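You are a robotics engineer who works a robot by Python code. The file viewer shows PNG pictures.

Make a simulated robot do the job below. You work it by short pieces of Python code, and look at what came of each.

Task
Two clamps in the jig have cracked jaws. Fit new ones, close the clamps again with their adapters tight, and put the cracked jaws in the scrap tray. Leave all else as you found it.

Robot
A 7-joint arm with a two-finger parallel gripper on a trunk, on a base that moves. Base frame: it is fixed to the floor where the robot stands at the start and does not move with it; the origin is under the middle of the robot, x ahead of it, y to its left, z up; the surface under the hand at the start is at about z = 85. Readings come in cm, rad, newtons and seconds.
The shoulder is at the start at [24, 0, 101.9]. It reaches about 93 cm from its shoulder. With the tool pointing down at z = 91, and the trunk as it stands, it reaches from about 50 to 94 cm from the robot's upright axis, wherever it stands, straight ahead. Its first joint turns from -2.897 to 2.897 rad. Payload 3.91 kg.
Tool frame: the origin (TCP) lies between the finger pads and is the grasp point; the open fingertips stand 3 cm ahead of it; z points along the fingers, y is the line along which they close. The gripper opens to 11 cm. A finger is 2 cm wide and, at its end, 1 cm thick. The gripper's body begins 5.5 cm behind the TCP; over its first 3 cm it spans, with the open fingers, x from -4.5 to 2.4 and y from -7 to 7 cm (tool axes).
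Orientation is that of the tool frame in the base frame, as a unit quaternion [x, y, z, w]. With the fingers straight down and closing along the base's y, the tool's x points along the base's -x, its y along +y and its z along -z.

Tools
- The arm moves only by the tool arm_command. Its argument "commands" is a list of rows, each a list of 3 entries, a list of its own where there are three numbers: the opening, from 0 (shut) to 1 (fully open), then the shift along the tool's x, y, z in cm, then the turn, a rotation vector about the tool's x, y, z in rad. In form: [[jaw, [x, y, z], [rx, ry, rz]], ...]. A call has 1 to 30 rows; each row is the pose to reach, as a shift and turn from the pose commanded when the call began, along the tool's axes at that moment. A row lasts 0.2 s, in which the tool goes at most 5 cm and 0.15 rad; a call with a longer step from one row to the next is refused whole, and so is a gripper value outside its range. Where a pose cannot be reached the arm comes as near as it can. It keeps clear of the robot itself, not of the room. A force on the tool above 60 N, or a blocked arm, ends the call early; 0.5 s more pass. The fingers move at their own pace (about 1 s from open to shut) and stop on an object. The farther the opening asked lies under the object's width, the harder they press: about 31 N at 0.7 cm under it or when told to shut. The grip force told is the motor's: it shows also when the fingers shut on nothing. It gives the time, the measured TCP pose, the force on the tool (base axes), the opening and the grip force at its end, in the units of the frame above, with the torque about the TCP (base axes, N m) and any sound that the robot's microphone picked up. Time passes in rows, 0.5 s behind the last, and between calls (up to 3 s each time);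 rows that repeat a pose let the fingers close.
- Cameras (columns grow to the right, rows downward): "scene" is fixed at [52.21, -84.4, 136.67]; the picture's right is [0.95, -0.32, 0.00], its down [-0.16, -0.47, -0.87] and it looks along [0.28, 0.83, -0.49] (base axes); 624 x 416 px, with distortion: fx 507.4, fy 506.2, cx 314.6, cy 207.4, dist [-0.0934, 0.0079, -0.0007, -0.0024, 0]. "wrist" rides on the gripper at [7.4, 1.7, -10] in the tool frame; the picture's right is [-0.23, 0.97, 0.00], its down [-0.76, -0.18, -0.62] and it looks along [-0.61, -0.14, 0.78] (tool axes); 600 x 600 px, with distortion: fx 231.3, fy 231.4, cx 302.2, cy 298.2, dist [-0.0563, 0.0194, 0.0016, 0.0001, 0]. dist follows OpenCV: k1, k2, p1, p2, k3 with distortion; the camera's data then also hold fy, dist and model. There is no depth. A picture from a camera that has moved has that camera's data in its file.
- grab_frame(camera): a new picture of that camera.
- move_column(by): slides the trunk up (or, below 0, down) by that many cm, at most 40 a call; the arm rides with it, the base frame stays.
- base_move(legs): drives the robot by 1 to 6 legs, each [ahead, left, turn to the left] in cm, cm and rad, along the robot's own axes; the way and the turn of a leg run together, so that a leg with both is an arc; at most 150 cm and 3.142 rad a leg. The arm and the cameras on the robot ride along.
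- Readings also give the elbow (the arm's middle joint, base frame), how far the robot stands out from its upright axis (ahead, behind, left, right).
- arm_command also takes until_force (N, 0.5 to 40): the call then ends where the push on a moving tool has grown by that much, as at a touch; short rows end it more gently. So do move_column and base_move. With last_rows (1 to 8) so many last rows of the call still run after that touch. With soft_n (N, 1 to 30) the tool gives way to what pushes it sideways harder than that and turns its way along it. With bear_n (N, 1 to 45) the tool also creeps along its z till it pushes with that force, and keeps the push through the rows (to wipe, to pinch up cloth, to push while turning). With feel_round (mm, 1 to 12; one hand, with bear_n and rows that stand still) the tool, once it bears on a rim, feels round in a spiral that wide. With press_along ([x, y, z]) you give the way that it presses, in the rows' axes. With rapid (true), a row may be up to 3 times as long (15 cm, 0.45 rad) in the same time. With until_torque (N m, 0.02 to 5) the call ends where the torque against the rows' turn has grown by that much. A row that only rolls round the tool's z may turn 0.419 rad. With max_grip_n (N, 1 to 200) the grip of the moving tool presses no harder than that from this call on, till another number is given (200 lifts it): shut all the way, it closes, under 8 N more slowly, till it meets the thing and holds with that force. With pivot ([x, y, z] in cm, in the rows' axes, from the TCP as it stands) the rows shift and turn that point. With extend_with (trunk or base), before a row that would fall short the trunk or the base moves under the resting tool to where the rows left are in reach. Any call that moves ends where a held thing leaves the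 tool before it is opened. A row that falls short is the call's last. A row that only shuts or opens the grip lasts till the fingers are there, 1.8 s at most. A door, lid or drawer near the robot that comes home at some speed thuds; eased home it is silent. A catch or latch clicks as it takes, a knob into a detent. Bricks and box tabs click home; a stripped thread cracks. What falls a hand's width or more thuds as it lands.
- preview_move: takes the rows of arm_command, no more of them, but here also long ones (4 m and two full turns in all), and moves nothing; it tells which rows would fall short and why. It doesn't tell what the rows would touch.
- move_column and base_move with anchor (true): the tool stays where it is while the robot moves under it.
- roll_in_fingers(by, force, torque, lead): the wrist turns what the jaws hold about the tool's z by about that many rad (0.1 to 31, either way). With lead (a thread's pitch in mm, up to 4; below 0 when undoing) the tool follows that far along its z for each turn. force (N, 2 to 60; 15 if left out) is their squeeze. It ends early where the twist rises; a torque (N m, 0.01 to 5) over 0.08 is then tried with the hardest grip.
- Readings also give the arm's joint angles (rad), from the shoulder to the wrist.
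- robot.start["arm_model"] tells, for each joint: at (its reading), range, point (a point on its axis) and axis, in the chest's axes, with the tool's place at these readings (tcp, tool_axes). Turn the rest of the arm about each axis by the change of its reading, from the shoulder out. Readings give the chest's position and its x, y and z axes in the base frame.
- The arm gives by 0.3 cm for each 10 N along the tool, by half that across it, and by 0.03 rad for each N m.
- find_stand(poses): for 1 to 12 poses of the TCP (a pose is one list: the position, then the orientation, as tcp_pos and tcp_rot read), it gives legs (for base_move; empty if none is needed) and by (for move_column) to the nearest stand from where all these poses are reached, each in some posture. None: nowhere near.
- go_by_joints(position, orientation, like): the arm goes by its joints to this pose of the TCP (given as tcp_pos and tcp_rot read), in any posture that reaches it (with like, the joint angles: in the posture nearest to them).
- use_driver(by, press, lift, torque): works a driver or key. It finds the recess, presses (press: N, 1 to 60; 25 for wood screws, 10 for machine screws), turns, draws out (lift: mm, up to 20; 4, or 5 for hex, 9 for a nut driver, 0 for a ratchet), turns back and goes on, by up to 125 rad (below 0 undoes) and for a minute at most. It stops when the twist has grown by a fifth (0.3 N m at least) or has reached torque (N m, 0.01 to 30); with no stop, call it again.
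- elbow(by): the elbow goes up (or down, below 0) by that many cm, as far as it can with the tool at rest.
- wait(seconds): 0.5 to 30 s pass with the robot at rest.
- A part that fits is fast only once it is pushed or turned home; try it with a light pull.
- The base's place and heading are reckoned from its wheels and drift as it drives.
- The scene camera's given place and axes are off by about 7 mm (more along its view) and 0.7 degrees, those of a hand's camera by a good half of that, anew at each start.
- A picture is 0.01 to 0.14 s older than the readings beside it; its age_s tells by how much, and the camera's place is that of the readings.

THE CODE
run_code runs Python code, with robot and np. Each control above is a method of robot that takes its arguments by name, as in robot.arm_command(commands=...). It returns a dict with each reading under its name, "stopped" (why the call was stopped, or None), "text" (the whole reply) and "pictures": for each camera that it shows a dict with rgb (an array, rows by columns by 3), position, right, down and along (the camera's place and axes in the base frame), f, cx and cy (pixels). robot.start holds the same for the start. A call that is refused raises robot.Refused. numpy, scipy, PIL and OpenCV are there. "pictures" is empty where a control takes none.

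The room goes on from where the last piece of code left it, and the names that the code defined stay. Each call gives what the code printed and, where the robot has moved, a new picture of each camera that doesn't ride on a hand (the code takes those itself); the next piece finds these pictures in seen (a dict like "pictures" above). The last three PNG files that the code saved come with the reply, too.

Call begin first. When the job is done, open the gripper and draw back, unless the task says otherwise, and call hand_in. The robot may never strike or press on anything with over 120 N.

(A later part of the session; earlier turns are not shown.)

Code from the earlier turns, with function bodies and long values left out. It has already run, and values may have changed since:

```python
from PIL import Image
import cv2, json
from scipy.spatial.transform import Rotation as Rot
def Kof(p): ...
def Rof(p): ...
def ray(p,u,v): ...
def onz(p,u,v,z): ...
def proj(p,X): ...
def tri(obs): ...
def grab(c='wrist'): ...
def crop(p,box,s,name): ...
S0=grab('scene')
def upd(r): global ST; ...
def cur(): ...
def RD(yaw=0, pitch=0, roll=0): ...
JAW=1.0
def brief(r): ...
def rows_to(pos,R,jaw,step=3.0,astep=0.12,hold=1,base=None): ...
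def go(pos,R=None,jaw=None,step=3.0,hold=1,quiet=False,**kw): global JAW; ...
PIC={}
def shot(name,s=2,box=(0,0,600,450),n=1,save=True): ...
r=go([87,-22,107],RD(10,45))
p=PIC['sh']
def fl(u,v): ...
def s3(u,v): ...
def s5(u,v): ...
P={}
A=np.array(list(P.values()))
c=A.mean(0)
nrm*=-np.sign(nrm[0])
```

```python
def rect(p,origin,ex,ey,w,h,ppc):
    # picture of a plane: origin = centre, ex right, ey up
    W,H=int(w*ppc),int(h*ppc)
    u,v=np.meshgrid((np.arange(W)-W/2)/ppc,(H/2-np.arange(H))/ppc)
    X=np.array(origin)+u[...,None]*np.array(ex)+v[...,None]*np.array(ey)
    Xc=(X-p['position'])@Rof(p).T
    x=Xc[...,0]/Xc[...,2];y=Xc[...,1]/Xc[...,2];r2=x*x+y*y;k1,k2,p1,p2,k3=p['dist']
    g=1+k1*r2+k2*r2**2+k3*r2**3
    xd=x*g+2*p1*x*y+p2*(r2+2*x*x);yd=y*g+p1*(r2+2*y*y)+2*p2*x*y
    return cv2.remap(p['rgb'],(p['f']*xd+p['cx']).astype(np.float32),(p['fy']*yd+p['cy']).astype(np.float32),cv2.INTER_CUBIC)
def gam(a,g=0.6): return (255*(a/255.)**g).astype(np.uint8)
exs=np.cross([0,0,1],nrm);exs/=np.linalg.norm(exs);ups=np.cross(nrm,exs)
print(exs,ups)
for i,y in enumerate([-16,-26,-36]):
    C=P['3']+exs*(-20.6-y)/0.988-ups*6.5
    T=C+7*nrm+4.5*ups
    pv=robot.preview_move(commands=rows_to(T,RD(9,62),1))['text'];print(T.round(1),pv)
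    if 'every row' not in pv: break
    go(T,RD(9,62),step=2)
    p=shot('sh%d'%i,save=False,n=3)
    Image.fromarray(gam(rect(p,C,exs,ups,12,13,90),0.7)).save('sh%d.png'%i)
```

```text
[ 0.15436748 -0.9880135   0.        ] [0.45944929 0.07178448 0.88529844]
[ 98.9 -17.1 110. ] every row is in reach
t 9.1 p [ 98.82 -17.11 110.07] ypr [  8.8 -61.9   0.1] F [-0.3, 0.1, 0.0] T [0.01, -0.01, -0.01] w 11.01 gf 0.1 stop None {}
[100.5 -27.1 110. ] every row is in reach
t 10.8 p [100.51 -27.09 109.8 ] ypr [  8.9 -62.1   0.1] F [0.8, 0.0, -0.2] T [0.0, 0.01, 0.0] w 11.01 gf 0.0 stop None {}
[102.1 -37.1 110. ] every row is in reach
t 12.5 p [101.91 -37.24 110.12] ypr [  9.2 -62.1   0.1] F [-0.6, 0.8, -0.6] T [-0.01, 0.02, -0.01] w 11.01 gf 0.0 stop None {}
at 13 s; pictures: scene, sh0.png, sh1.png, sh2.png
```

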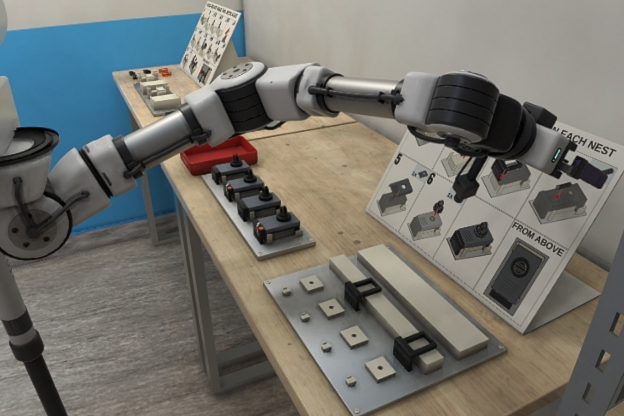

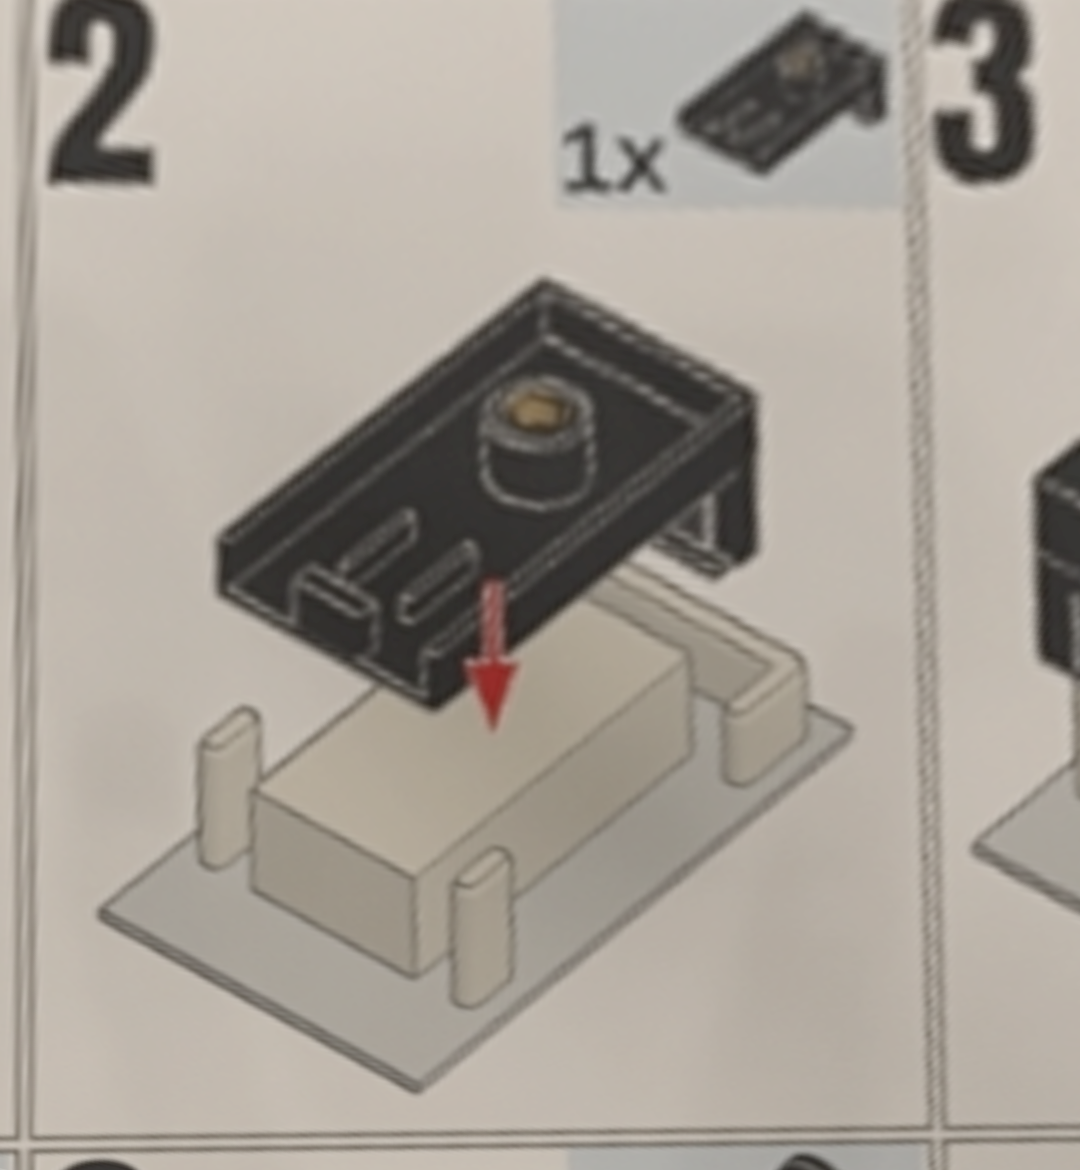

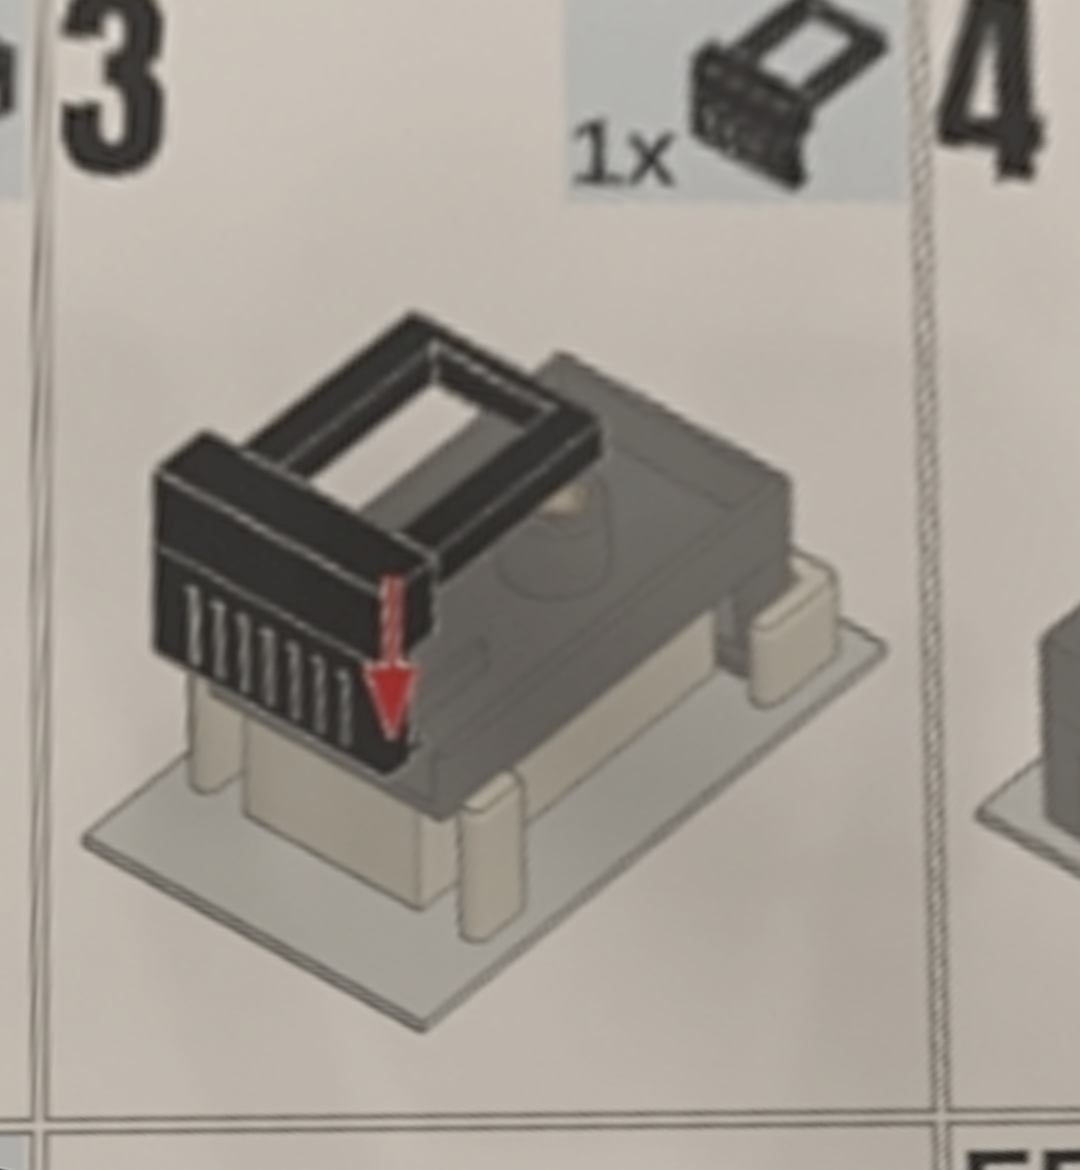

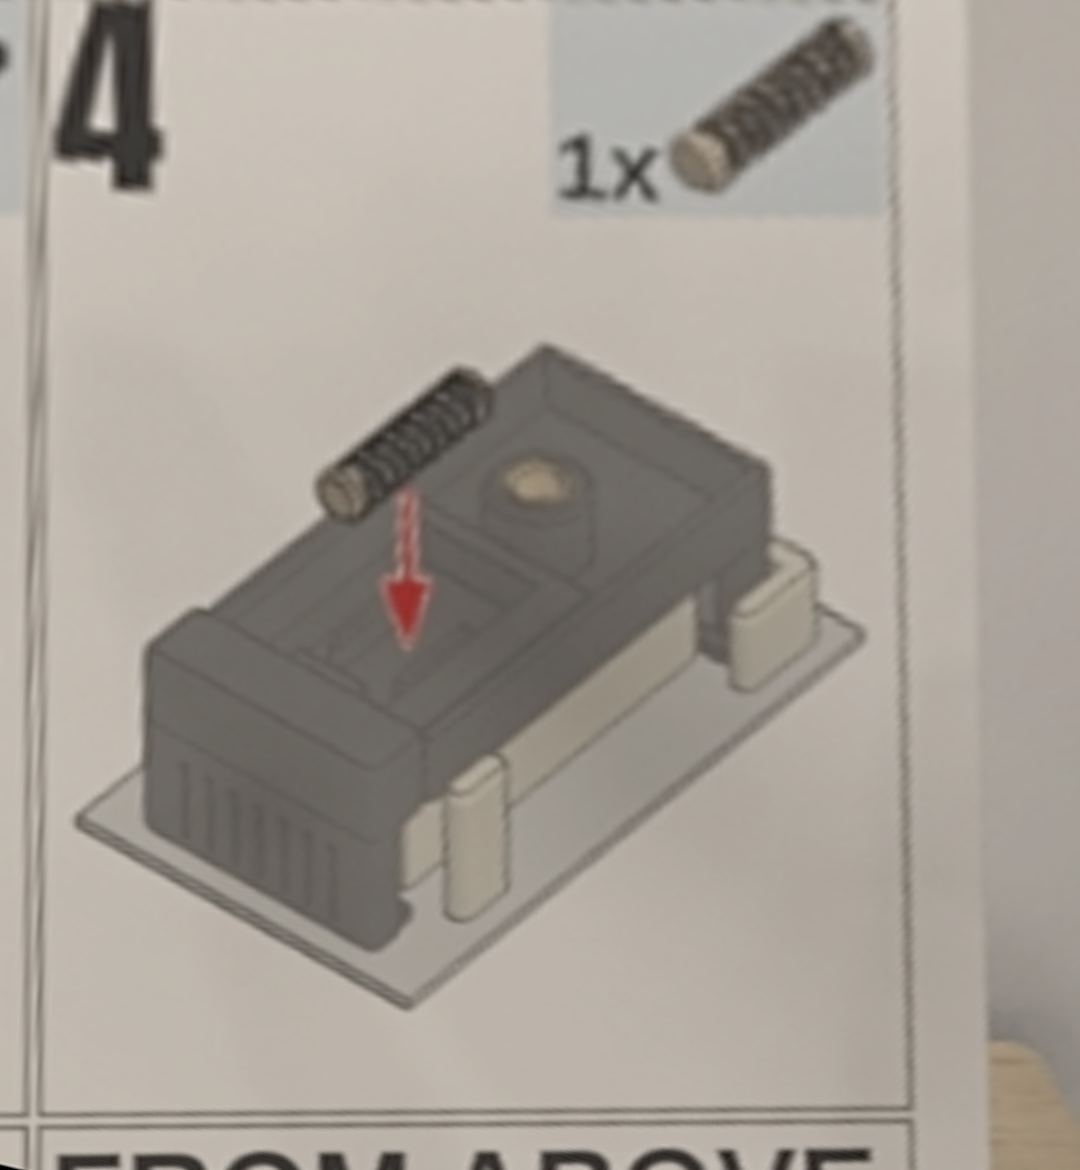

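```python
for i,y in enumerate([-38,-18,-8]):
    C=P['3']+exs*(-20.6-y+(2 if i==0 else 2))/0.988*1-ups*19.5+exs*-2
    C=P['3']+exs*((-20.6-y)/0.988-2)-ups*19.5
    T=C+8*nrm+7*ups
    pv=robot.preview_move(commands=rows_to(T,RD(9,55),1))['text'];print(T.round(1),pv)
    if 'every row' not in pv: break
    go(T,RD(9,55),step=2)
    p=shot('shb%d'%i,save=False,n=3)
    Image.fromarray(gam(rect(p,C,exs,ups,14,13,80),0.7)).save('shb%d.png'%i)
go([78,-10,108],RD(8,0))
```

```text
[ 96.4 -38.  101.1] every row is in reach
t 14.3 p [ 96.33 -38.12 101.2 ] ypr [  9.2 -55.    0. ] F [-0.1, 0.4, 1.2] T [0.02, 0.02, -0.01] w 11.01 gf 0.0 stop None {}
[ 93.2 -18.  101.1] every row is in reach
t 17.1 p [ 93.4  -17.99 101.3 ] ypr [  9.2 -55.    0. ] F [-0.5, 0.3, 0.7] T [-0.01, 0.0, 0.0] w 11.01 gf 0.0 stop None {}
[ 91.7  -8.  101.1] every row is in reach
t 18.8 p [ 91.76  -7.86 100.86] ypr [  8.6 -54.9  -0.2] F [-0.9, 0.3, 0.0] T [0.0, -0.02, 0.0] w 11.01 gf 0.0 stop None {}
t 21.0 p [ 77.92 -10.33 108.08] ypr [ 7.9 -0.4  0.2] F [0.3, -0.2, -0.1] T [0.02, 0.03, 0.01] w 11.01 gf 0.1 stop None {}
at 21 s; pictures: scene, shb0.png, shb1.png, shb2.png
```

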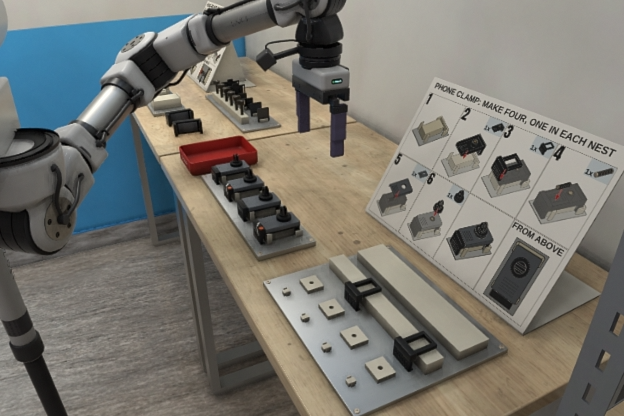

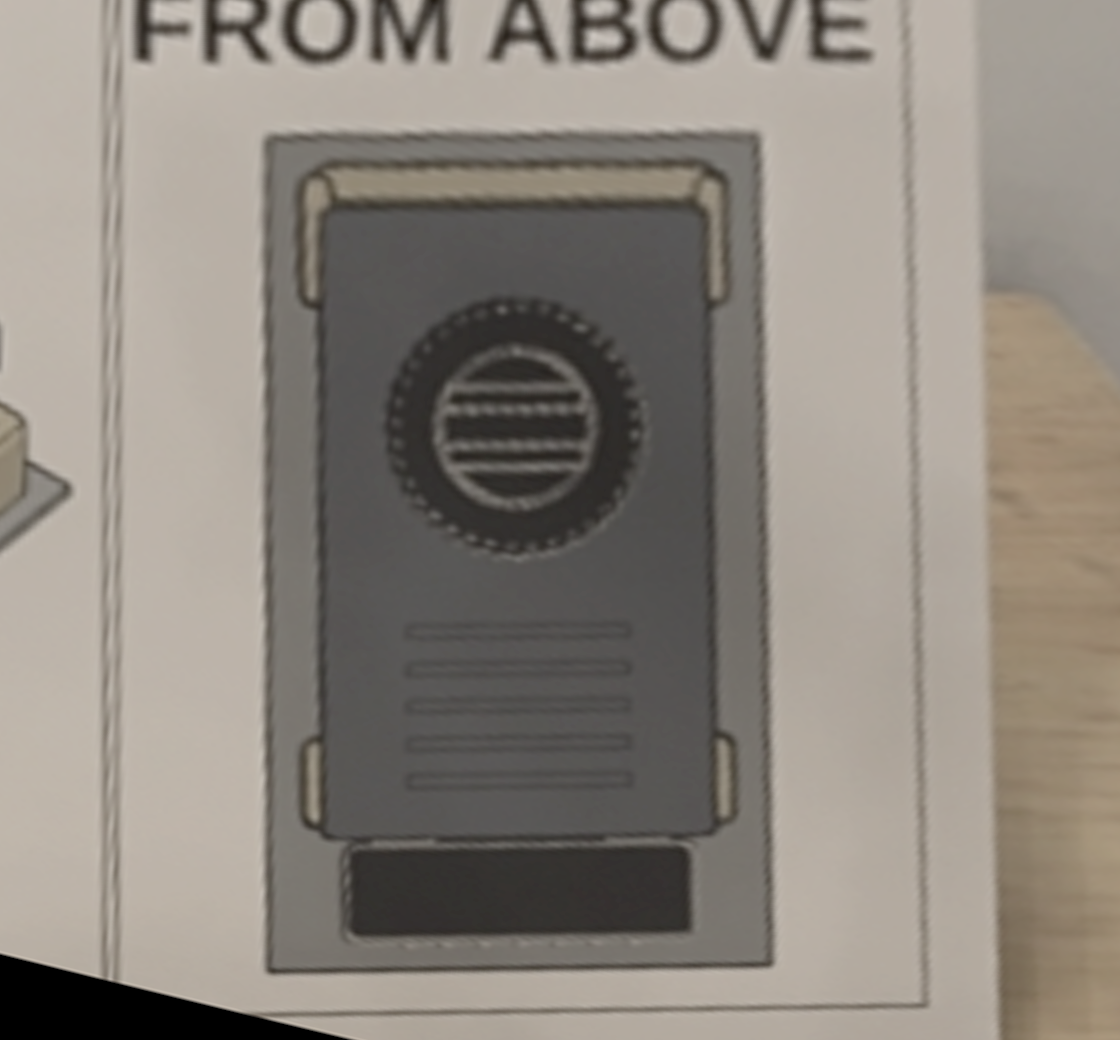

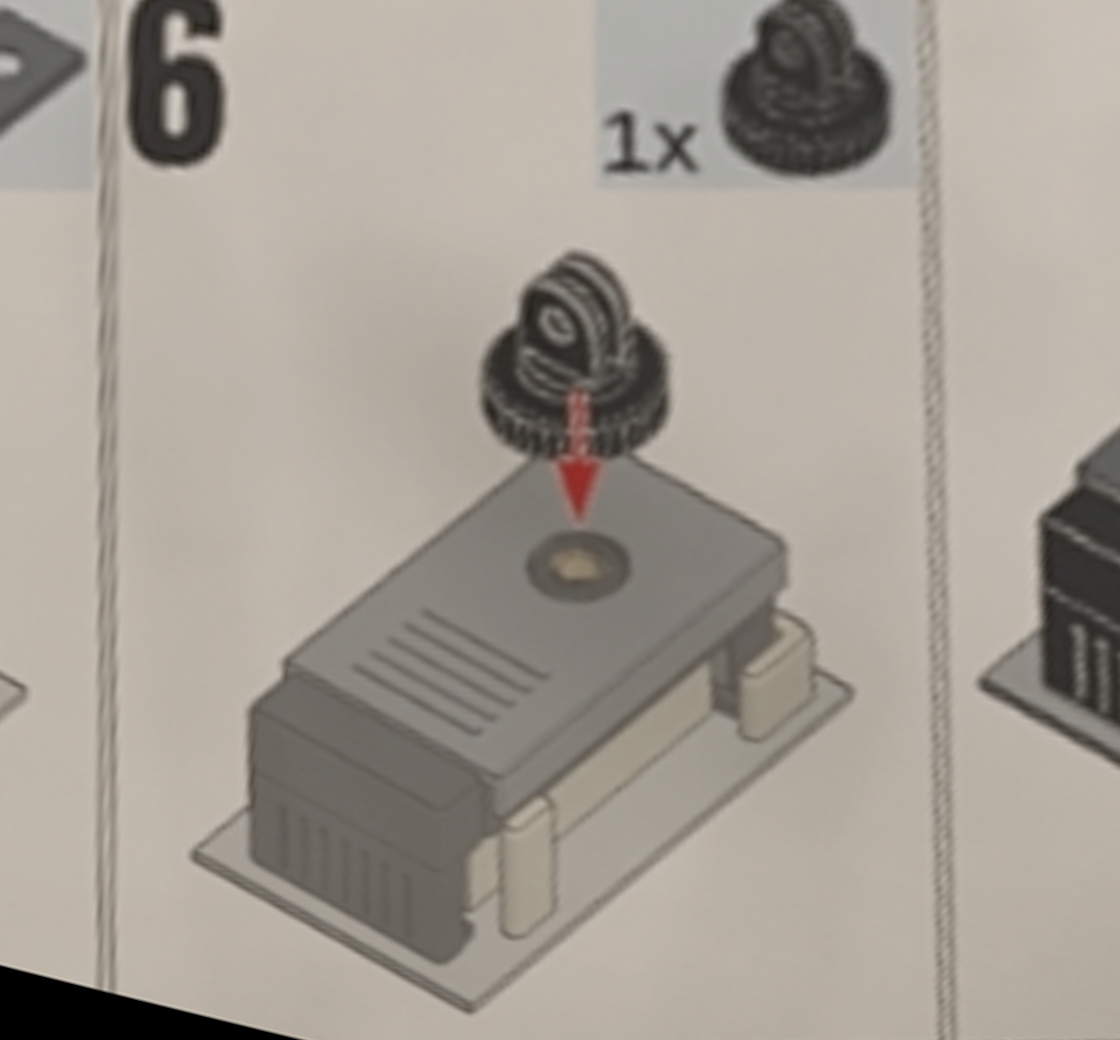

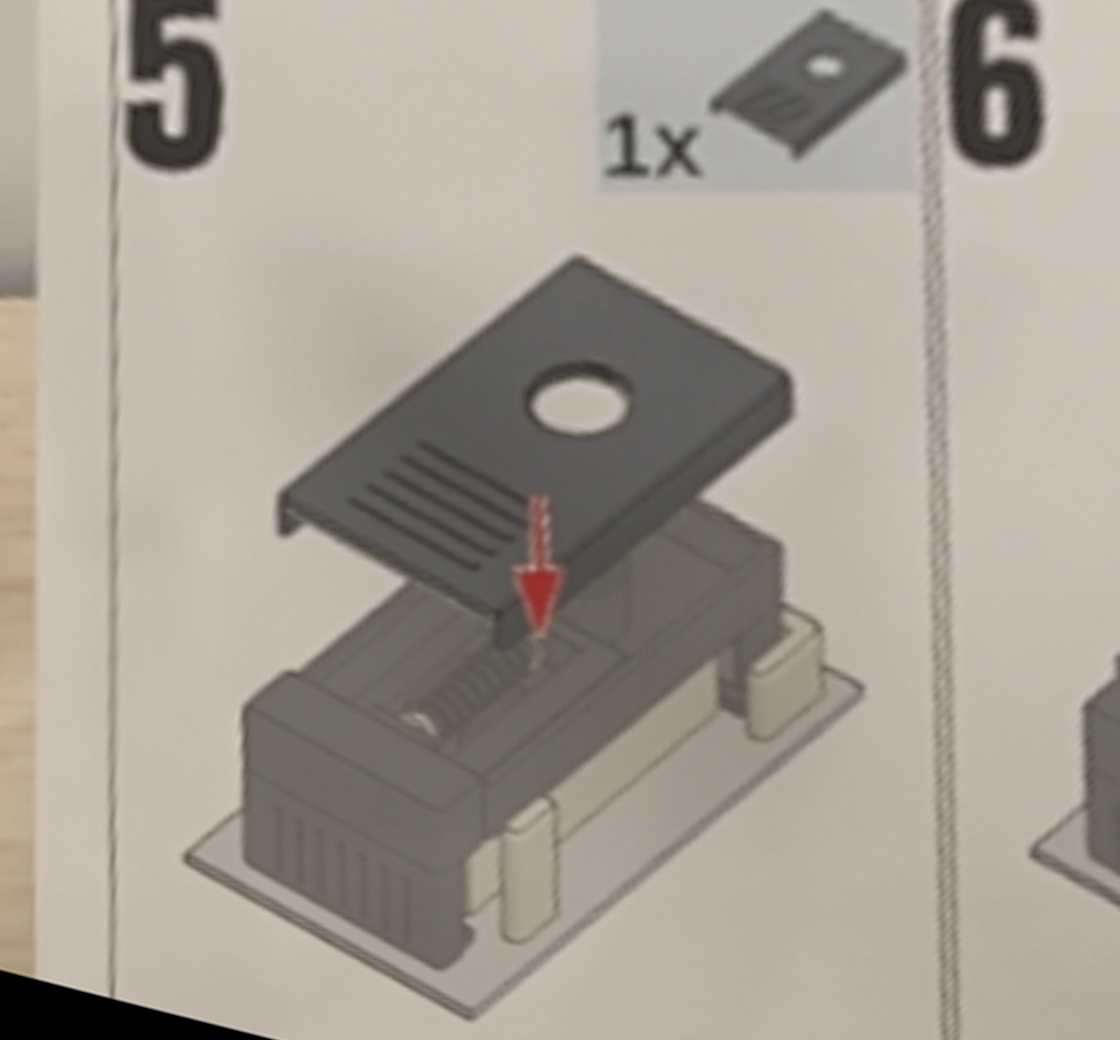

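```python
CMD=cur()
def gc(pos,R=None,jaw=None,step=3.0,hold=1,quiet=False,astep=0.12,**kw):
    # move with the commanded pose tracked by me
    global JAW,CMD
    if jaw is not None: JAW=jaw
    if R is None: R=CMD[1]
    rows=rows_to(pos,R,JAW,step,astep,hold=hold,base=CMD)
    assert len(rows)<=30,len(rows)
    r=upd(robot.arm_command(commands=rows,**kw))
    CMD=(np.array(pos,float),R) if not r['stopped'] else cur()
    if not quiet or r['stopped']: brief(r)
    return r
views=[([74,-9,99],(8,0,0)),([72,0,99],(8,0,0)),([72,8,99],(8,0,0)),([72,8,100],(45,0,0)),([70,0,100],(90,0,0)),([72,-9,100],(50,0,0)),([74,-9,100],(-35,0,0)),([72,6,100],(-35,0,0)),([72,-2,100],(8,25,0)),([74,-2,101],(8,-20,0)),([74,-6,102],(8,0,20)),([74,2,102],(8,0,-20)),([76,-20,100],(8,0,0)),([78,-30,98],(8,0,0)),([84,-36,98],(8,0,0)),([80,-30,99],(45,0,0)),([80,-26,99],(-30,0,0))]
for i,(pp,a) in enumerate(views):
    r=gc(pp,RD(*a),quiet=True,hold=2)
    p=shot('c%d'%i,save=False,n=2);p['cmd']=CMD;p['q']=r['joint angles']
    print(i,(cur()[0]-CMD[0]).round(2),np.degrees((cur()[1]*CMD[1].inv()).as_rotvec()).round(2),r['joint angles'],r['chest position'])
    if r['stopped']: break
M=np.vstack([np.hstack([PIC['c%d'%(4*j+i)]['rgb'][:400] for i in range(4)]) for j in range(4)])
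Image.fromarray(M).save('m.png')
crop(PIC['c0'],(150,50,450,300),5,'a.png')
```

```text
0 [0.19 0.13 0.04] [-0.12  0.11 -0.09] [-1.175, 1.791, 1.237, 1.981, -1.916, -1.778, -1.023] [22.77, -14.75, 101.98]
1 [-0.12  0.11  0.1 ] [-0.24  0.1  -0.09] [-1.398, 1.789, 1.239, 1.981, -1.915, -1.778, -0.798] [22.82, -14.83, 101.99]
2 [ 0.15  0.19 -0.07] [-0.13  0.22 -0.09] [-1.503, 1.82, 1.295, 1.854, -1.897, -1.759, -0.559] [22.92, -14.83, 101.76]
3 [ 0.05  0.21 -0.23] [-0.19  0.17  0.28] [-1.52, 1.911, 1.335, 1.841, -1.969, -1.696, -1.18] [22.78, -14.8, 101.81]
4 [ 0.19  0.01 -0.26] [-0.16  0.16  0.49] [-1.487, 1.953, 1.29, 2.021, -2.04, -1.641, -2.187] [22.78, -14.8, 101.84]
5 [ 0.19  0.17 -0.08] [-0.3   0.37  0.41] [-1.244, 1.894, 1.251, 2.028, -2.012, -1.7, -1.745] [22.78, -14.81, 101.84]
6 [ 0.08  0.16 -0.04] [-0.51  0.28  0.31] [-1.185, 1.831, 1.237, 1.965, -1.955, -1.763, -0.258] [22.78, -14.8, 101.79]
7 [0.46 0.05 0.05] [-0.55  0.17  0.45] [-1.463, 1.813, 1.258, 1.866, -1.909, -1.787, 0.126] [22.78, -14.81, 101.86]
8 [0.1  0.   0.08] [-0.16 -0.13  0.18] [-1.58, 1.838, 1.169, 2.276, -1.688, -1.419, -0.929] [22.85, -14.73, 102.01]
9 [0.26 0.04 0.02] [-0.52  0.17  0.36] [-1.178, 1.93, 1.421, 1.669, -2.189, -1.941, -0.74] [22.8, -14.76, 101.92]
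10 [ 0.09  0.07 -0.05] [-0.04  0.39  0.34] [-1.141, 2.07, 1.37, 1.937, -1.915, -1.854, -0.963] [22.82, -14.76, 101.93]
11 [ 0.27  0.18 -0.29] [-0.21  0.02  0.15] [-1.424, 1.696, 1.173, 1.782, -2.089, -1.726, -0.648] [22.83, -14.77, 101.78]
12 [ 0.2   0.31 -0.18] [-0.34 -0.02  0.02] [-0.922, 1.922, 1.321, 1.909, -1.988, -1.672, -1.196] [22.92, -14.57, 101.97]
13 [-0.09  0.29  0.04] [-0.12  0.11  0.15] [-0.644, 1.934, 1.417, 1.796, -1.96, -1.63, -1.335] [22.77, -14.75, 101.82]
14 [-0.03  0.33 -0.01] [-0.12  0.11  0.02] [-0.398, 1.918, 1.508, 1.485, -1.915, -1.658, -1.257] [22.78, -14.76, 101.78]
15 [ 0.2   0.18 -0.05] [-0.47 -0.07  0.54] [-0.611, 1.937, 1.433, 1.71, -1.955, -1.642, -1.932] [22.79, -14.7, 102.04]
16 [ 0.13  0.22 -0.01] [-0.22  0.06  0.09] [-0.679, 1.808, 1.309, 1.742, -1.861, -1.777, -0.604] [22.65, -14.71, 101.64]
at 52 s; pictures: scene, a.png
```

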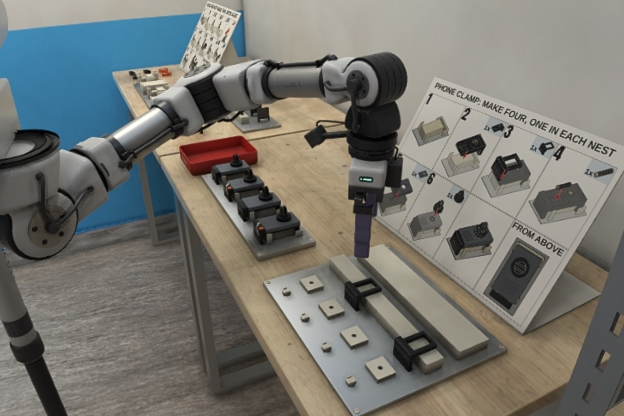

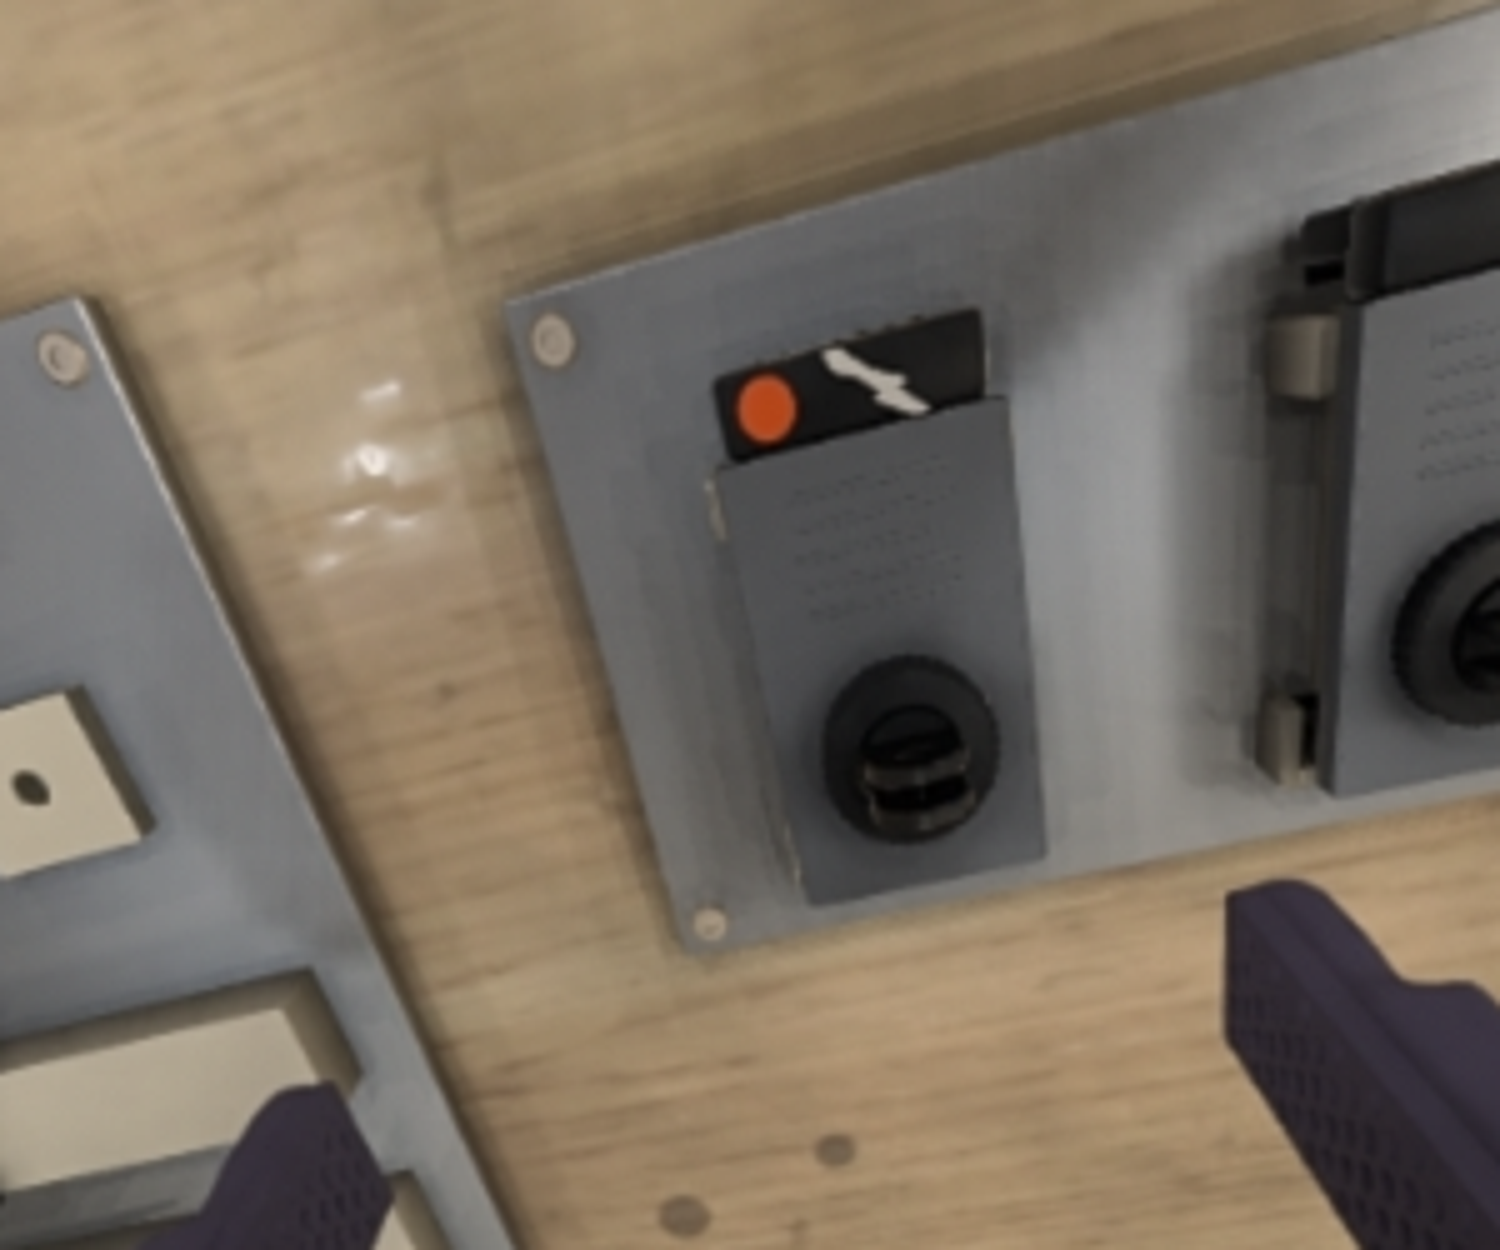

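```python
j1,j2=PIC['j1'],PIC['j2']
h=lambda u,v:(u/2-.5,v/2-.5)
for n,a,b in [('dot1',(285,402),(593,316)),('dot3',(627,302),(1014,204)),('js1',(252,372),(528,290)),('bs1',(120,376),(375,297)),('h1',(139,491),(360,429))]:
    print(n,*tri([(j1,*h(*a)),(j2,*h(*b))]))
top=lambda p,c,z,w,hh,ppc,yaw=0: rect(p,[c[0],c[1],z],[np.sin(np.radians(yaw)),-np.cos(np.radians(yaw)),0],[np.cos(np.radians(yaw)),np.sin(np.radians(yaw)),0],w,hh,ppc)
Image.fromarray(np.vstack([top(PIC['c1'],(72,2),86,50,26,30),top(PIC['c13'],(78,-28),86,50,36,30)])).save('a.png')
```

```text
dot1 [67.18916152 -8.21798874 89.54199274] [array([-0.2, -0.4]), array([0.1, 0.5])]
dot3 [64.71312751  9.54618864 89.76752324] [array([-0.1, -0.6]), array([-0.2,  0.8])]
js1 [ 66.04782694 -11.49664896  86.3460286 ] [array([-0.2, -0.4]), array([0.1, 0.5])]
bs1 [ 65.46454618 -19.6761151   85.81164096] [array([-0.3, -0.3]), array([0.2, 0.3])]
h1 [ 71.9204504  -22.93233504  86.59297061] [array([-0.3, -0.4]), array([0.2, 0.5])]
at 52 s; pictures: a.png
```

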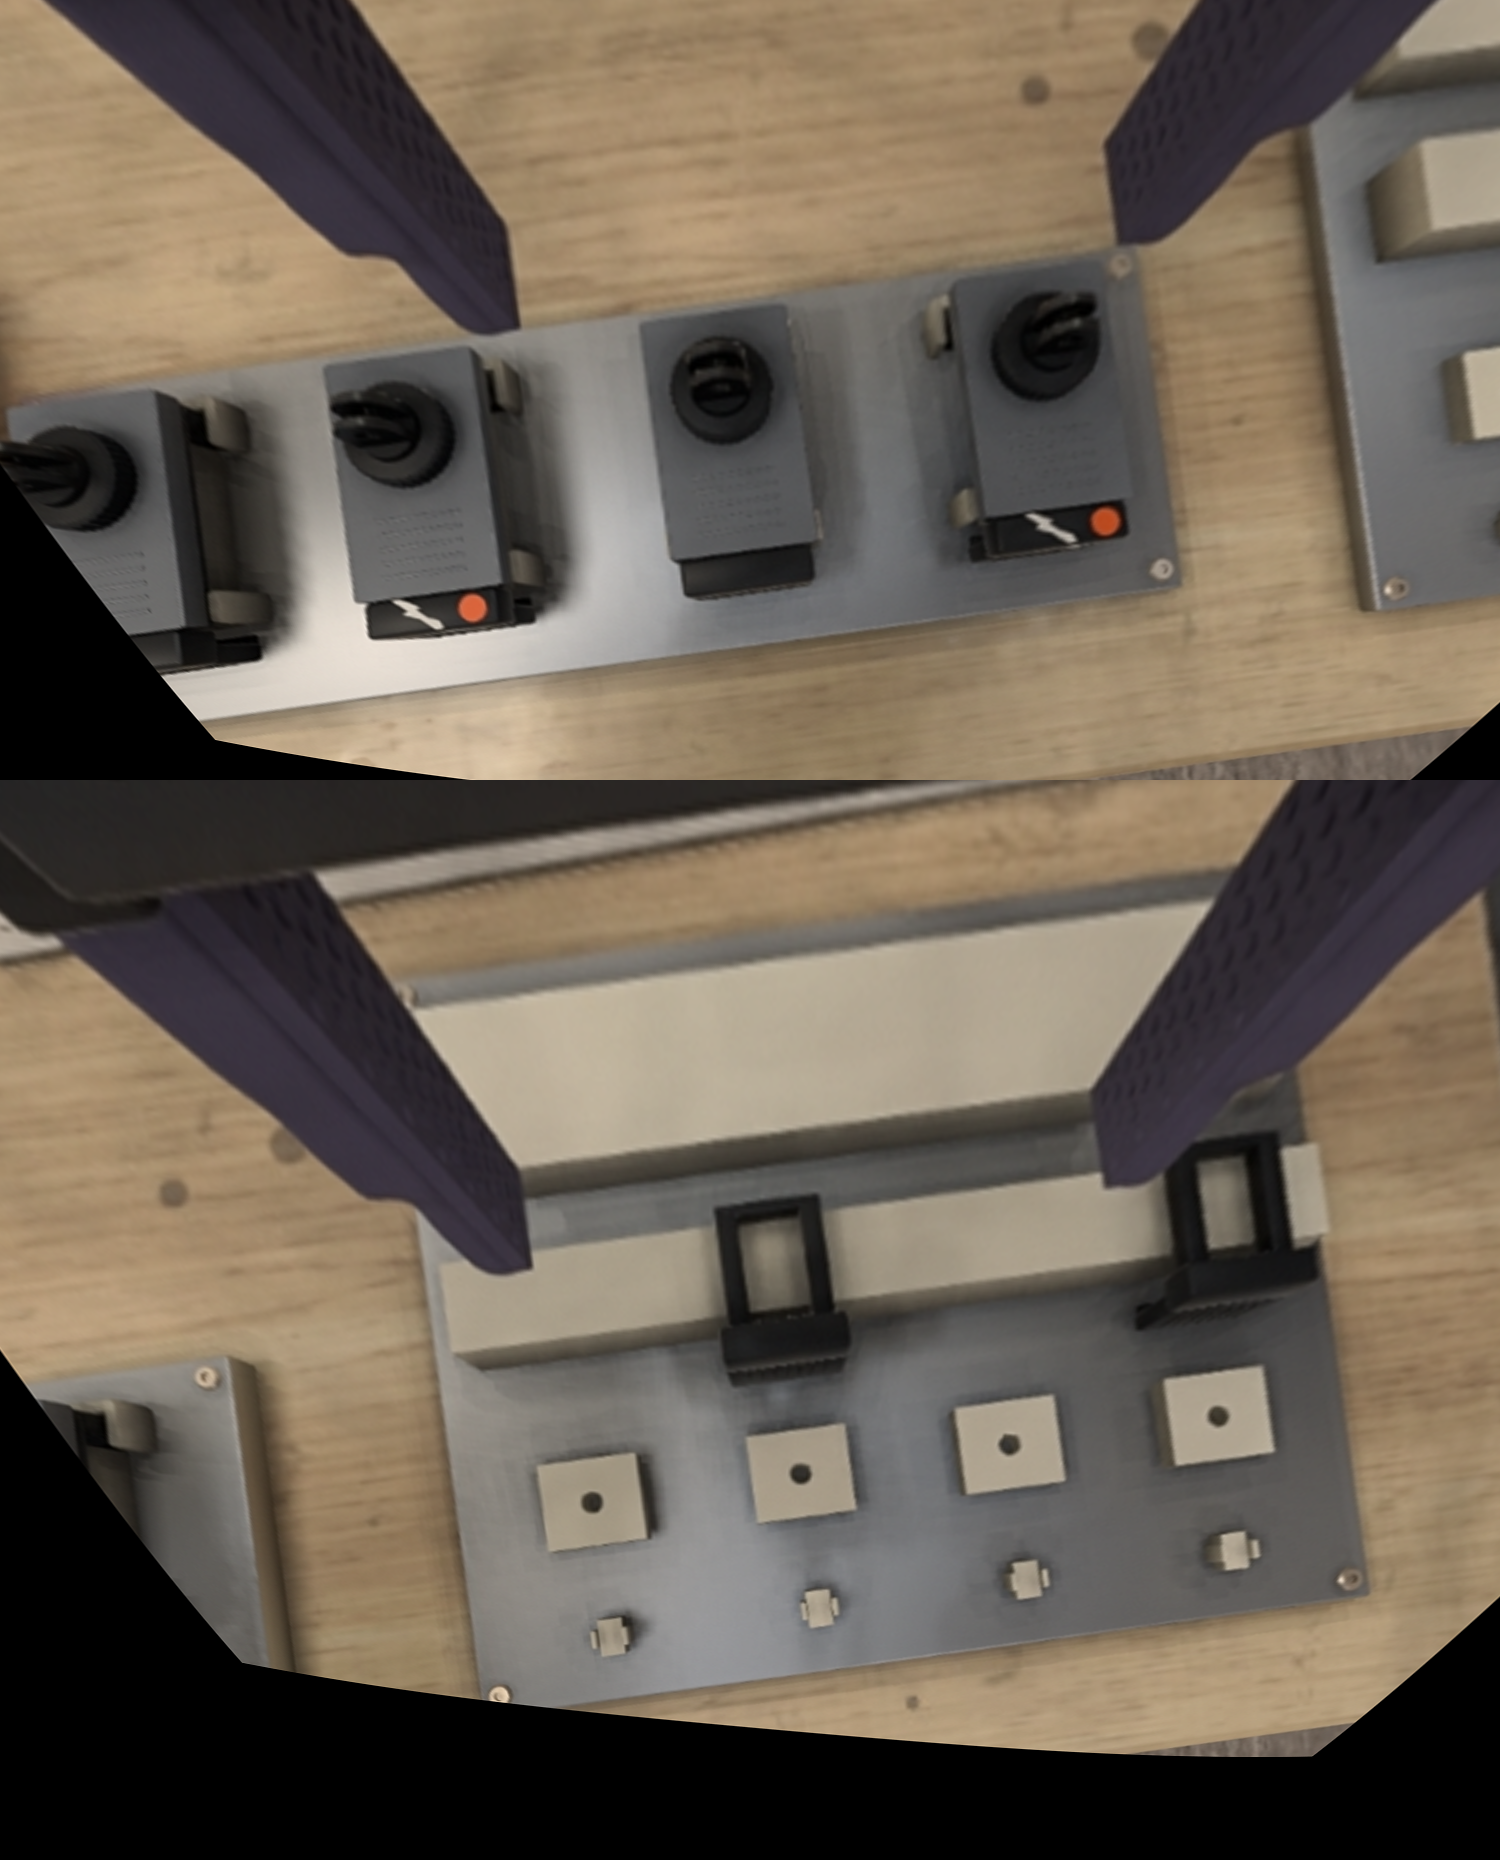

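```python
from scipy.optimize import least_squares
p=PIC['c0'];tp,tR=p['tcp']
M0=(tR.inv().apply(p['position']-tp), tR.inv()*Rot.from_matrix(Rof(p).T))
print(M0[0],M0[1].as_matrix().round(3))
MOUNT=M0
def cam(p,pose=None,mount=None):
    pose=pose if pose is not None else p.get('true',p.get('cmd',p['tcp'])); mount=mount or MOUNT
    q=dict(p);q['position']=pose[0]+pose[1].apply(mount[0]);Rm=(pose[1]*mount[1]).as_matrix()
    q['right'],q['down'],q['along']=Rm[:,0],Rm[:,1],Rm[:,2];return q
def gmask(p):
    m=np.full((600,600),255,np.uint8)
    cv2.fillPoly(m,[np.array([(0,560),(80,430),(120,355),(505,298),(545,320),(600,400),(600,600),(0,600)])],0)
    a=p['rgb'].astype(int);pur=((a[...,2]-a[...,1]>5)&(a[...,0]-a[...,1]>0)&(a.max(2)<130)).astype(np.uint8)
    pur[:215]=0
    pur=cv2.morphologyEx(pur,cv2.MORPH_OPEN,np.ones((3,3),np.uint8))
    m[cv2.dilate(pur,np.ones((11,11),np.uint8))>0]=0
    m[:3]=0;m[:,:3]=0;m[:,-3:]=0
    return m
def patch(q,X,half,ppc,mask=False):
    if mask: q=dict(q,rgb=q['mask'])
    return rect(q,X,[0,-1,0],[1,0,0],2*half+1e-6,2*half+1e-6,ppc)
LM={}
def t1(u,v): return np.array([72+(390-v)/30,2-(u-750)/30,86])
def t2(u,v): return np.array([78+(540-(v-780))/30,-28-(u-750)/30,86])
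def add(n,ref,X86,z,half):
    p=PIC[ref];u,v=proj(p,X86)[0];LM[n]=dict(X=onz(cam(p),u,v,z),ref=ref,half=half,uv=(u,v))
add('dot1','c1',t1(1105,521),89.5,.6);add('dot3','c1',t1(472,607),89.5,.6)
add('js1','c1',t1(1161,569),86.2,.55);add('js2','c1',t1(1120,265),86.2,.55)
add('k1','c1',t1(1035,91),85,1);add('k2','c1',t1(1150,42),85,1);add('bs1','c1',t1(1396,587),85.7,.55)
for i,uv in enumerate([(592,1502),(801,1473),(1010,1444),(1218,1416)]): add('h%d'%(i+1),'c13',t2(*uv),86.5,1.0)
add('bs2','c13',t2(1349,1579),85.7,.55);add('k3','c13',t2(912,1702),85,.7)
LM['js3']=dict(X=onz(cam(j1),*h(934,172),86.2),ref='j1',half=.55,uv=h(934,172));LM['js4']=dict(X=onz(cam(j1),*h(902,398),86.2),ref='j1',half=.55,uv=h(902,398))
for i,(x,y,ref) in enumerate([(79,-3,'c1'),(82,0,'c1'),(79,3,'c1'),(77,14,'c2'),(80,9,'c2'),(82,-8,'c0'),(78,-14,'c0'),(62,-15,'c0'),(61,-4,'c1'),(60,4,'c1'),(69,-16,'c0'),(86,4,'c1'),(85,-12,'c0'),(60,12,'c2'),(84,12,'c2'),(62.5,-10,'c1')]):
    X=np.array([x,y,85.]);LM['w%d'%i]=dict(X=X,ref=ref,half=1.6,uv=tuple(proj(cam(PIC[ref]),X)[0]))
def hp(a,s):
    g=a.astype(np.float32);g=cv2.GaussianBlur(g,(0,0),1.0);return g-cv2.GaussianBlur(g,(0,0),s)
def match(p,L,search=0.9,thr=0.75,ppc=30):
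    if 'mask' not in p: p['mask']=gmask(p)
    q=cam(p);X=L['X']
    Xc=Rof(q)@(X-q['position'])
    if Xc[2]<4 or np.hypot(*Xc[:2])/Xc[2]>1.7 or np.linalg.norm(Xc)>45: return None
    if patch(q,X,L['half']+.1,10,True).min()<255: return None
    rq=cam(PIC[L['ref']]);Xr=onz(rq,*L['uv'],X[2])
    m=15
    T=hp(patch(rq,Xr,L['half']+.5,ppc),12)[m:-m,m:-m];I=hp(patch(q,X,L['half']+search+.5,ppc),12)[m:-m,m:-m]
    c=cv2.matchTemplate(I,T,cv2.TM_CCOEFF_NORMED);j,i=np.unravel_index(c.argmax(),c.shape)
    if c.max()<thr or min(i,j)<1 or i>c.shape[1]-2 or j>c.shape[0]-2: return None
    di=.5*(c[j,i-1]-c[j,i+1])/(c[j,i-1]-2*c[j,i]+c[j,i+1]);dj=.5*(c[j-1,i]-c[j+1,i])/(c[j-1,i]-2*c[j,i]+c[j+1,i])
    dx=(i+di-(c.shape[1]-1)/2)/ppc;dy=(j+dj-(c.shape[0]-1)/2)/ppc
    return proj(q,X+np.array([-dy,-dx,0]))[0],c.max()
VN=['c%d'%i for i in range(17)]+['j1','j2']
def pj(p,pos,Rm,X):
    Xc=(X-pos)@Rm;x=Xc[:,0]/Xc[:,2];y=Xc[:,1]/Xc[:,2];r2=x*x+y*y;k1,k2,p1,p2,k3=p['dist'];g=1+k1*r2+k2*r2**2
    return np.c_[p['f']*(x*g+2*p1*x*y+p2*(r2+2*x*x))+p['cx'],p['fy']*(y*g+p1*(r2+2*y*y)+2*p2*x*y)+p['cy']]
def BA(search):
    global MOUNT
    names=list(LM);OB={v:[(k,m[0]) for k,n in enumerate(names) for m in [match(PIC[v],LM[n],search)] if m is not None] for v in VN}
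    def unpack(x):
        mount=(M0[0]+x[:3],M0[1]*Rot.from_rotvec(x[3:6]));X=x[12:12+3*len(names)].reshape(-1,3);D=x[12+3*len(names):].reshape(-1,6)
        poses=[(PIC[v]['tcp'][0]+d[:3],Rot.from_rotvec(d[3:])*PIC[v]['tcp'][1]) for v,d in zip(VN,D)]
        return mount,X,D,poses
    X0=np.array([LM[n]['X'] for n in names])
    def res(x,det=False):
        mount,X,D,poses=unpack(x);R=[];E=[]
        for v,po in zip(VN,poses):
            if OB[v]:
                e=pj(PIC[v],po[0]+po[1].apply(mount[0]),(po[1]*mount[1]).as_matrix(),X[[k for k,_ in OB[v]]])-np.array([u for _,u in OB[v]]);E.append(e)
                e=e/.25;R.append((e/ (1+(e**2).sum(1,keepdims=True)/4)**.25).ravel())
            if 'cmd' in PIC[v]:
                c=PIC[v]['cmd'];R+=[(po[0]-c[0]-x[6:9])/.06,((po[1]*c[1].inv()).as_rotvec()-x[9:12])/.004]
        R+=[(D[:,:3]/.12).ravel(),(D[:,3:]/.003).ravel(),x[:3]/.4,x[3:6]/.008,((X-X0)/3).ravel()]
        return E if det else np.concatenate(R)
    x=least_squares(res,np.r_[np.zeros(12),X0.ravel(),np.zeros(6*len(VN))],max_nfev=15,x_scale='jac').x
    mount,X,D,poses=unpack(x);MOUNT=mount
    for n,xx in zip(names,X): LM[n]['X']=xx
    for v,po in zip(VN,poses): PIC[v]['true']=po
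    E=np.vstack(res(x,True));print('n',len(E),'med',np.median(np.linalg.norm(E,axis=1)),'mount',x[:3].round(3),np.degrees(x[3:6]).round(2),'off',x[6:9].round(2),np.degrees(x[9:12]).round(2))
    return OB,names
BA(1.0);BA(.5);OB,names=BA(.4)
for k,n in enumerate(names): print(n,LM[n]['X'].round(2),sum(k in [a for a,_ in OB[v]] for v in VN))
for v in VN[:17]:
    p=PIC[v];print(v,len(OB[v]),'true-cmd',(p['true'][0]-p['cmd'][0]).round(2),np.degrees((p['true'][1]*p['cmd'][1].inv()).as_rotvec()).round(2),'true-meas',(p['true'][0]-p['tcp'][0]).round(2),np.degrees((p['true'][1]*p['tcp'][1].inv()).as_rotvec()).round(2))
```

```text
[  7.45385498   1.6399988  -10.02719052] [[-0.225 -0.762 -0.607]
 [ 0.974 -0.177 -0.14 ]
 [-0.    -0.622  0.783]]
n 244 med 0.09407406452271758 mount [-0.288 -0.036 -0.004] [-0.23  0.01 -0.01] off [ 0.13  0.15 -0.06] [-0.25  0.13  0.19]
n 244 med 0.07749263311321715 mount [-0.282 -0.043 -0.012] [-0.24  0.02 -0.  ] off [ 0.13  0.15 -0.06] [-0.24  0.13  0.19]
n 244 med 0.07527344361914076 mount [-0.283 -0.043 -0.015] [-0.24  0.02  0.  ] off [ 0.13  0.15 -0.06] [-0.24  0.13  0.19]
dot1 [67.58 -8.35 89.46] 14
dot3 [65.12  9.54 89.46] 10
js1 [ 66.47 -11.61  86.35] 13
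js2 [ 76.4  -10.27  86.42] 5
k1 [83.12 -7.94 85.12] 13
k2 [ 84.59 -12.07  85.  ] 0
bs1 [ 65.94 -19.72  85.93] 6
h1 [ 72.31 -22.98  86.66] 13
h2 [ 73.26 -29.75  86.66] 10
h3 [ 74.2  -36.5   86.66] 8
h4 [ 75.12 -43.2   86.68] 4
bs2 [ 69.84 -48.05  85.94] 2
k3 [ 65.5  -33.65  85.05] 6
js3 [61.53 23.72 86.36] 5
js4 [71.48 25.12 86.4 ] 4
w0 [79.23 -2.85 85.12] 13
w1 [82.21  0.15 85.11] 12
w2 [79.2   3.13 85.12] 13
w3 [77.39 14.22 85.11] 9
w4 [80.38  9.23 85.14] 7
w5 [82.49 -7.92 85.11] 13
w6 [ 78.51 -13.91  85.12] 12
w7 [ 62.56 -14.91  85.12] 9
w8 [61.24 -3.86 85.1 ] 9
w9 [60.34  2.81 87.47] 0
w10 [ 69.55 -15.93  85.04] 1
w11 [86.18  4.14 85.12] 8
w12 [ 85.48 -11.89  85.12] 10
w13 [60. 12. 85.] 0
w14 [84.36 12.22 85.14] 4
w15 [62.74 -9.86 85.11] 11
c0 15 true-cmd [ 0.18  0.12 -0.03] [-0.16  0.11  0.05] true-meas [-0.01 -0.01 -0.07] [-0.04  0.01  0.14]
c1 15 true-cmd [-0.08  0.19  0.02] [-0.2   0.27 -0.  ] true-meas [ 0.04  0.08 -0.08] [0.04 0.17 0.09]
c2 14 true-cmd [0.09 0.27 0.04] [-0.15  0.27  0.02] true-meas [-0.06  0.08  0.11] [-0.02  0.05  0.11]
c3 13 true-cmd [ 0.12  0.21 -0.09] [-0.18  0.19  0.3 ] true-meas [0.07 0.   0.14] [0.01 0.02 0.02]
c4 13 true-cmd [ 0.2   0.05 -0.19] [-0.16  0.06  0.48] true-meas [0.01 0.04 0.07] [ 0.   -0.11 -0.  ]
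c5 12 true-cmd [ 0.24  0.09 -0.1 ] [-0.35  0.29  0.35] true-meas [ 0.05 -0.08 -0.02] [-0.05 -0.07 -0.06]
c6 14 true-cmd [ 0.09  0.15 -0.11] [-0.42  0.23  0.17] true-meas [ 0.01 -0.01 -0.07] [ 0.09 -0.05 -0.14]
c7 11 true-cmd [ 0.32  0.05 -0.06] [-0.51  0.05  0.33] true-meas [-0.14  0.   -0.11] [ 0.04 -0.13 -0.12]
c8 13 true-cmd [0.04 0.05 0.06] [-0.15 -0.09  0.09] true-meas [-0.06  0.05 -0.02] [ 0.01  0.04 -0.09]
c9 16 true-cmd [ 0.13  0.14 -0.06] [-0.48  0.21  0.27] true-meas [-0.13  0.1  -0.08] [ 0.04  0.04 -0.09]
c10 17 true-cmd [ 0.07  0.16 -0.04] [-0.15  0.32  0.28] true-meas [-0.02  0.09  0.01] [-0.1  -0.07 -0.06]
c11 17 true-cmd [ 0.22  0.13 -0.16] [-0.17  0.02  0.25] true-meas [-0.05 -0.05  0.13] [ 0.04 -0.01  0.11]
c12 13 true-cmd [ 0.23  0.25 -0.18] [-0.26 -0.11  0.07] true-meas [ 0.03 -0.06 -0.  ] [ 0.08 -0.09  0.04]
c13 9 true-cmd [0.   0.21 0.05] [-0.05  0.26  0.1 ] true-meas [ 0.09 -0.08  0.01] [ 0.07  0.15 -0.05]
c14 4 true-cmd [0.08 0.18 0.01] [-0.07  0.16  0.07] true-meas [ 0.11 -0.15  0.02] [0.05 0.05 0.04]
c15 5 true-cmd [ 0.22  0.2  -0.07] [-0.35 -0.14  0.4 ] true-meas [ 0.02  0.02 -0.02] [ 0.12 -0.07 -0.13]
c16 9 true-cmd [ 0.09  0.06 -0.04] [-0.32  0.13  0.08] true-meas [-0.04 -0.16 -0.03] [-0.1   0.07 -0.01]
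at 52 s; pictures: none, as the robot has not moved
```

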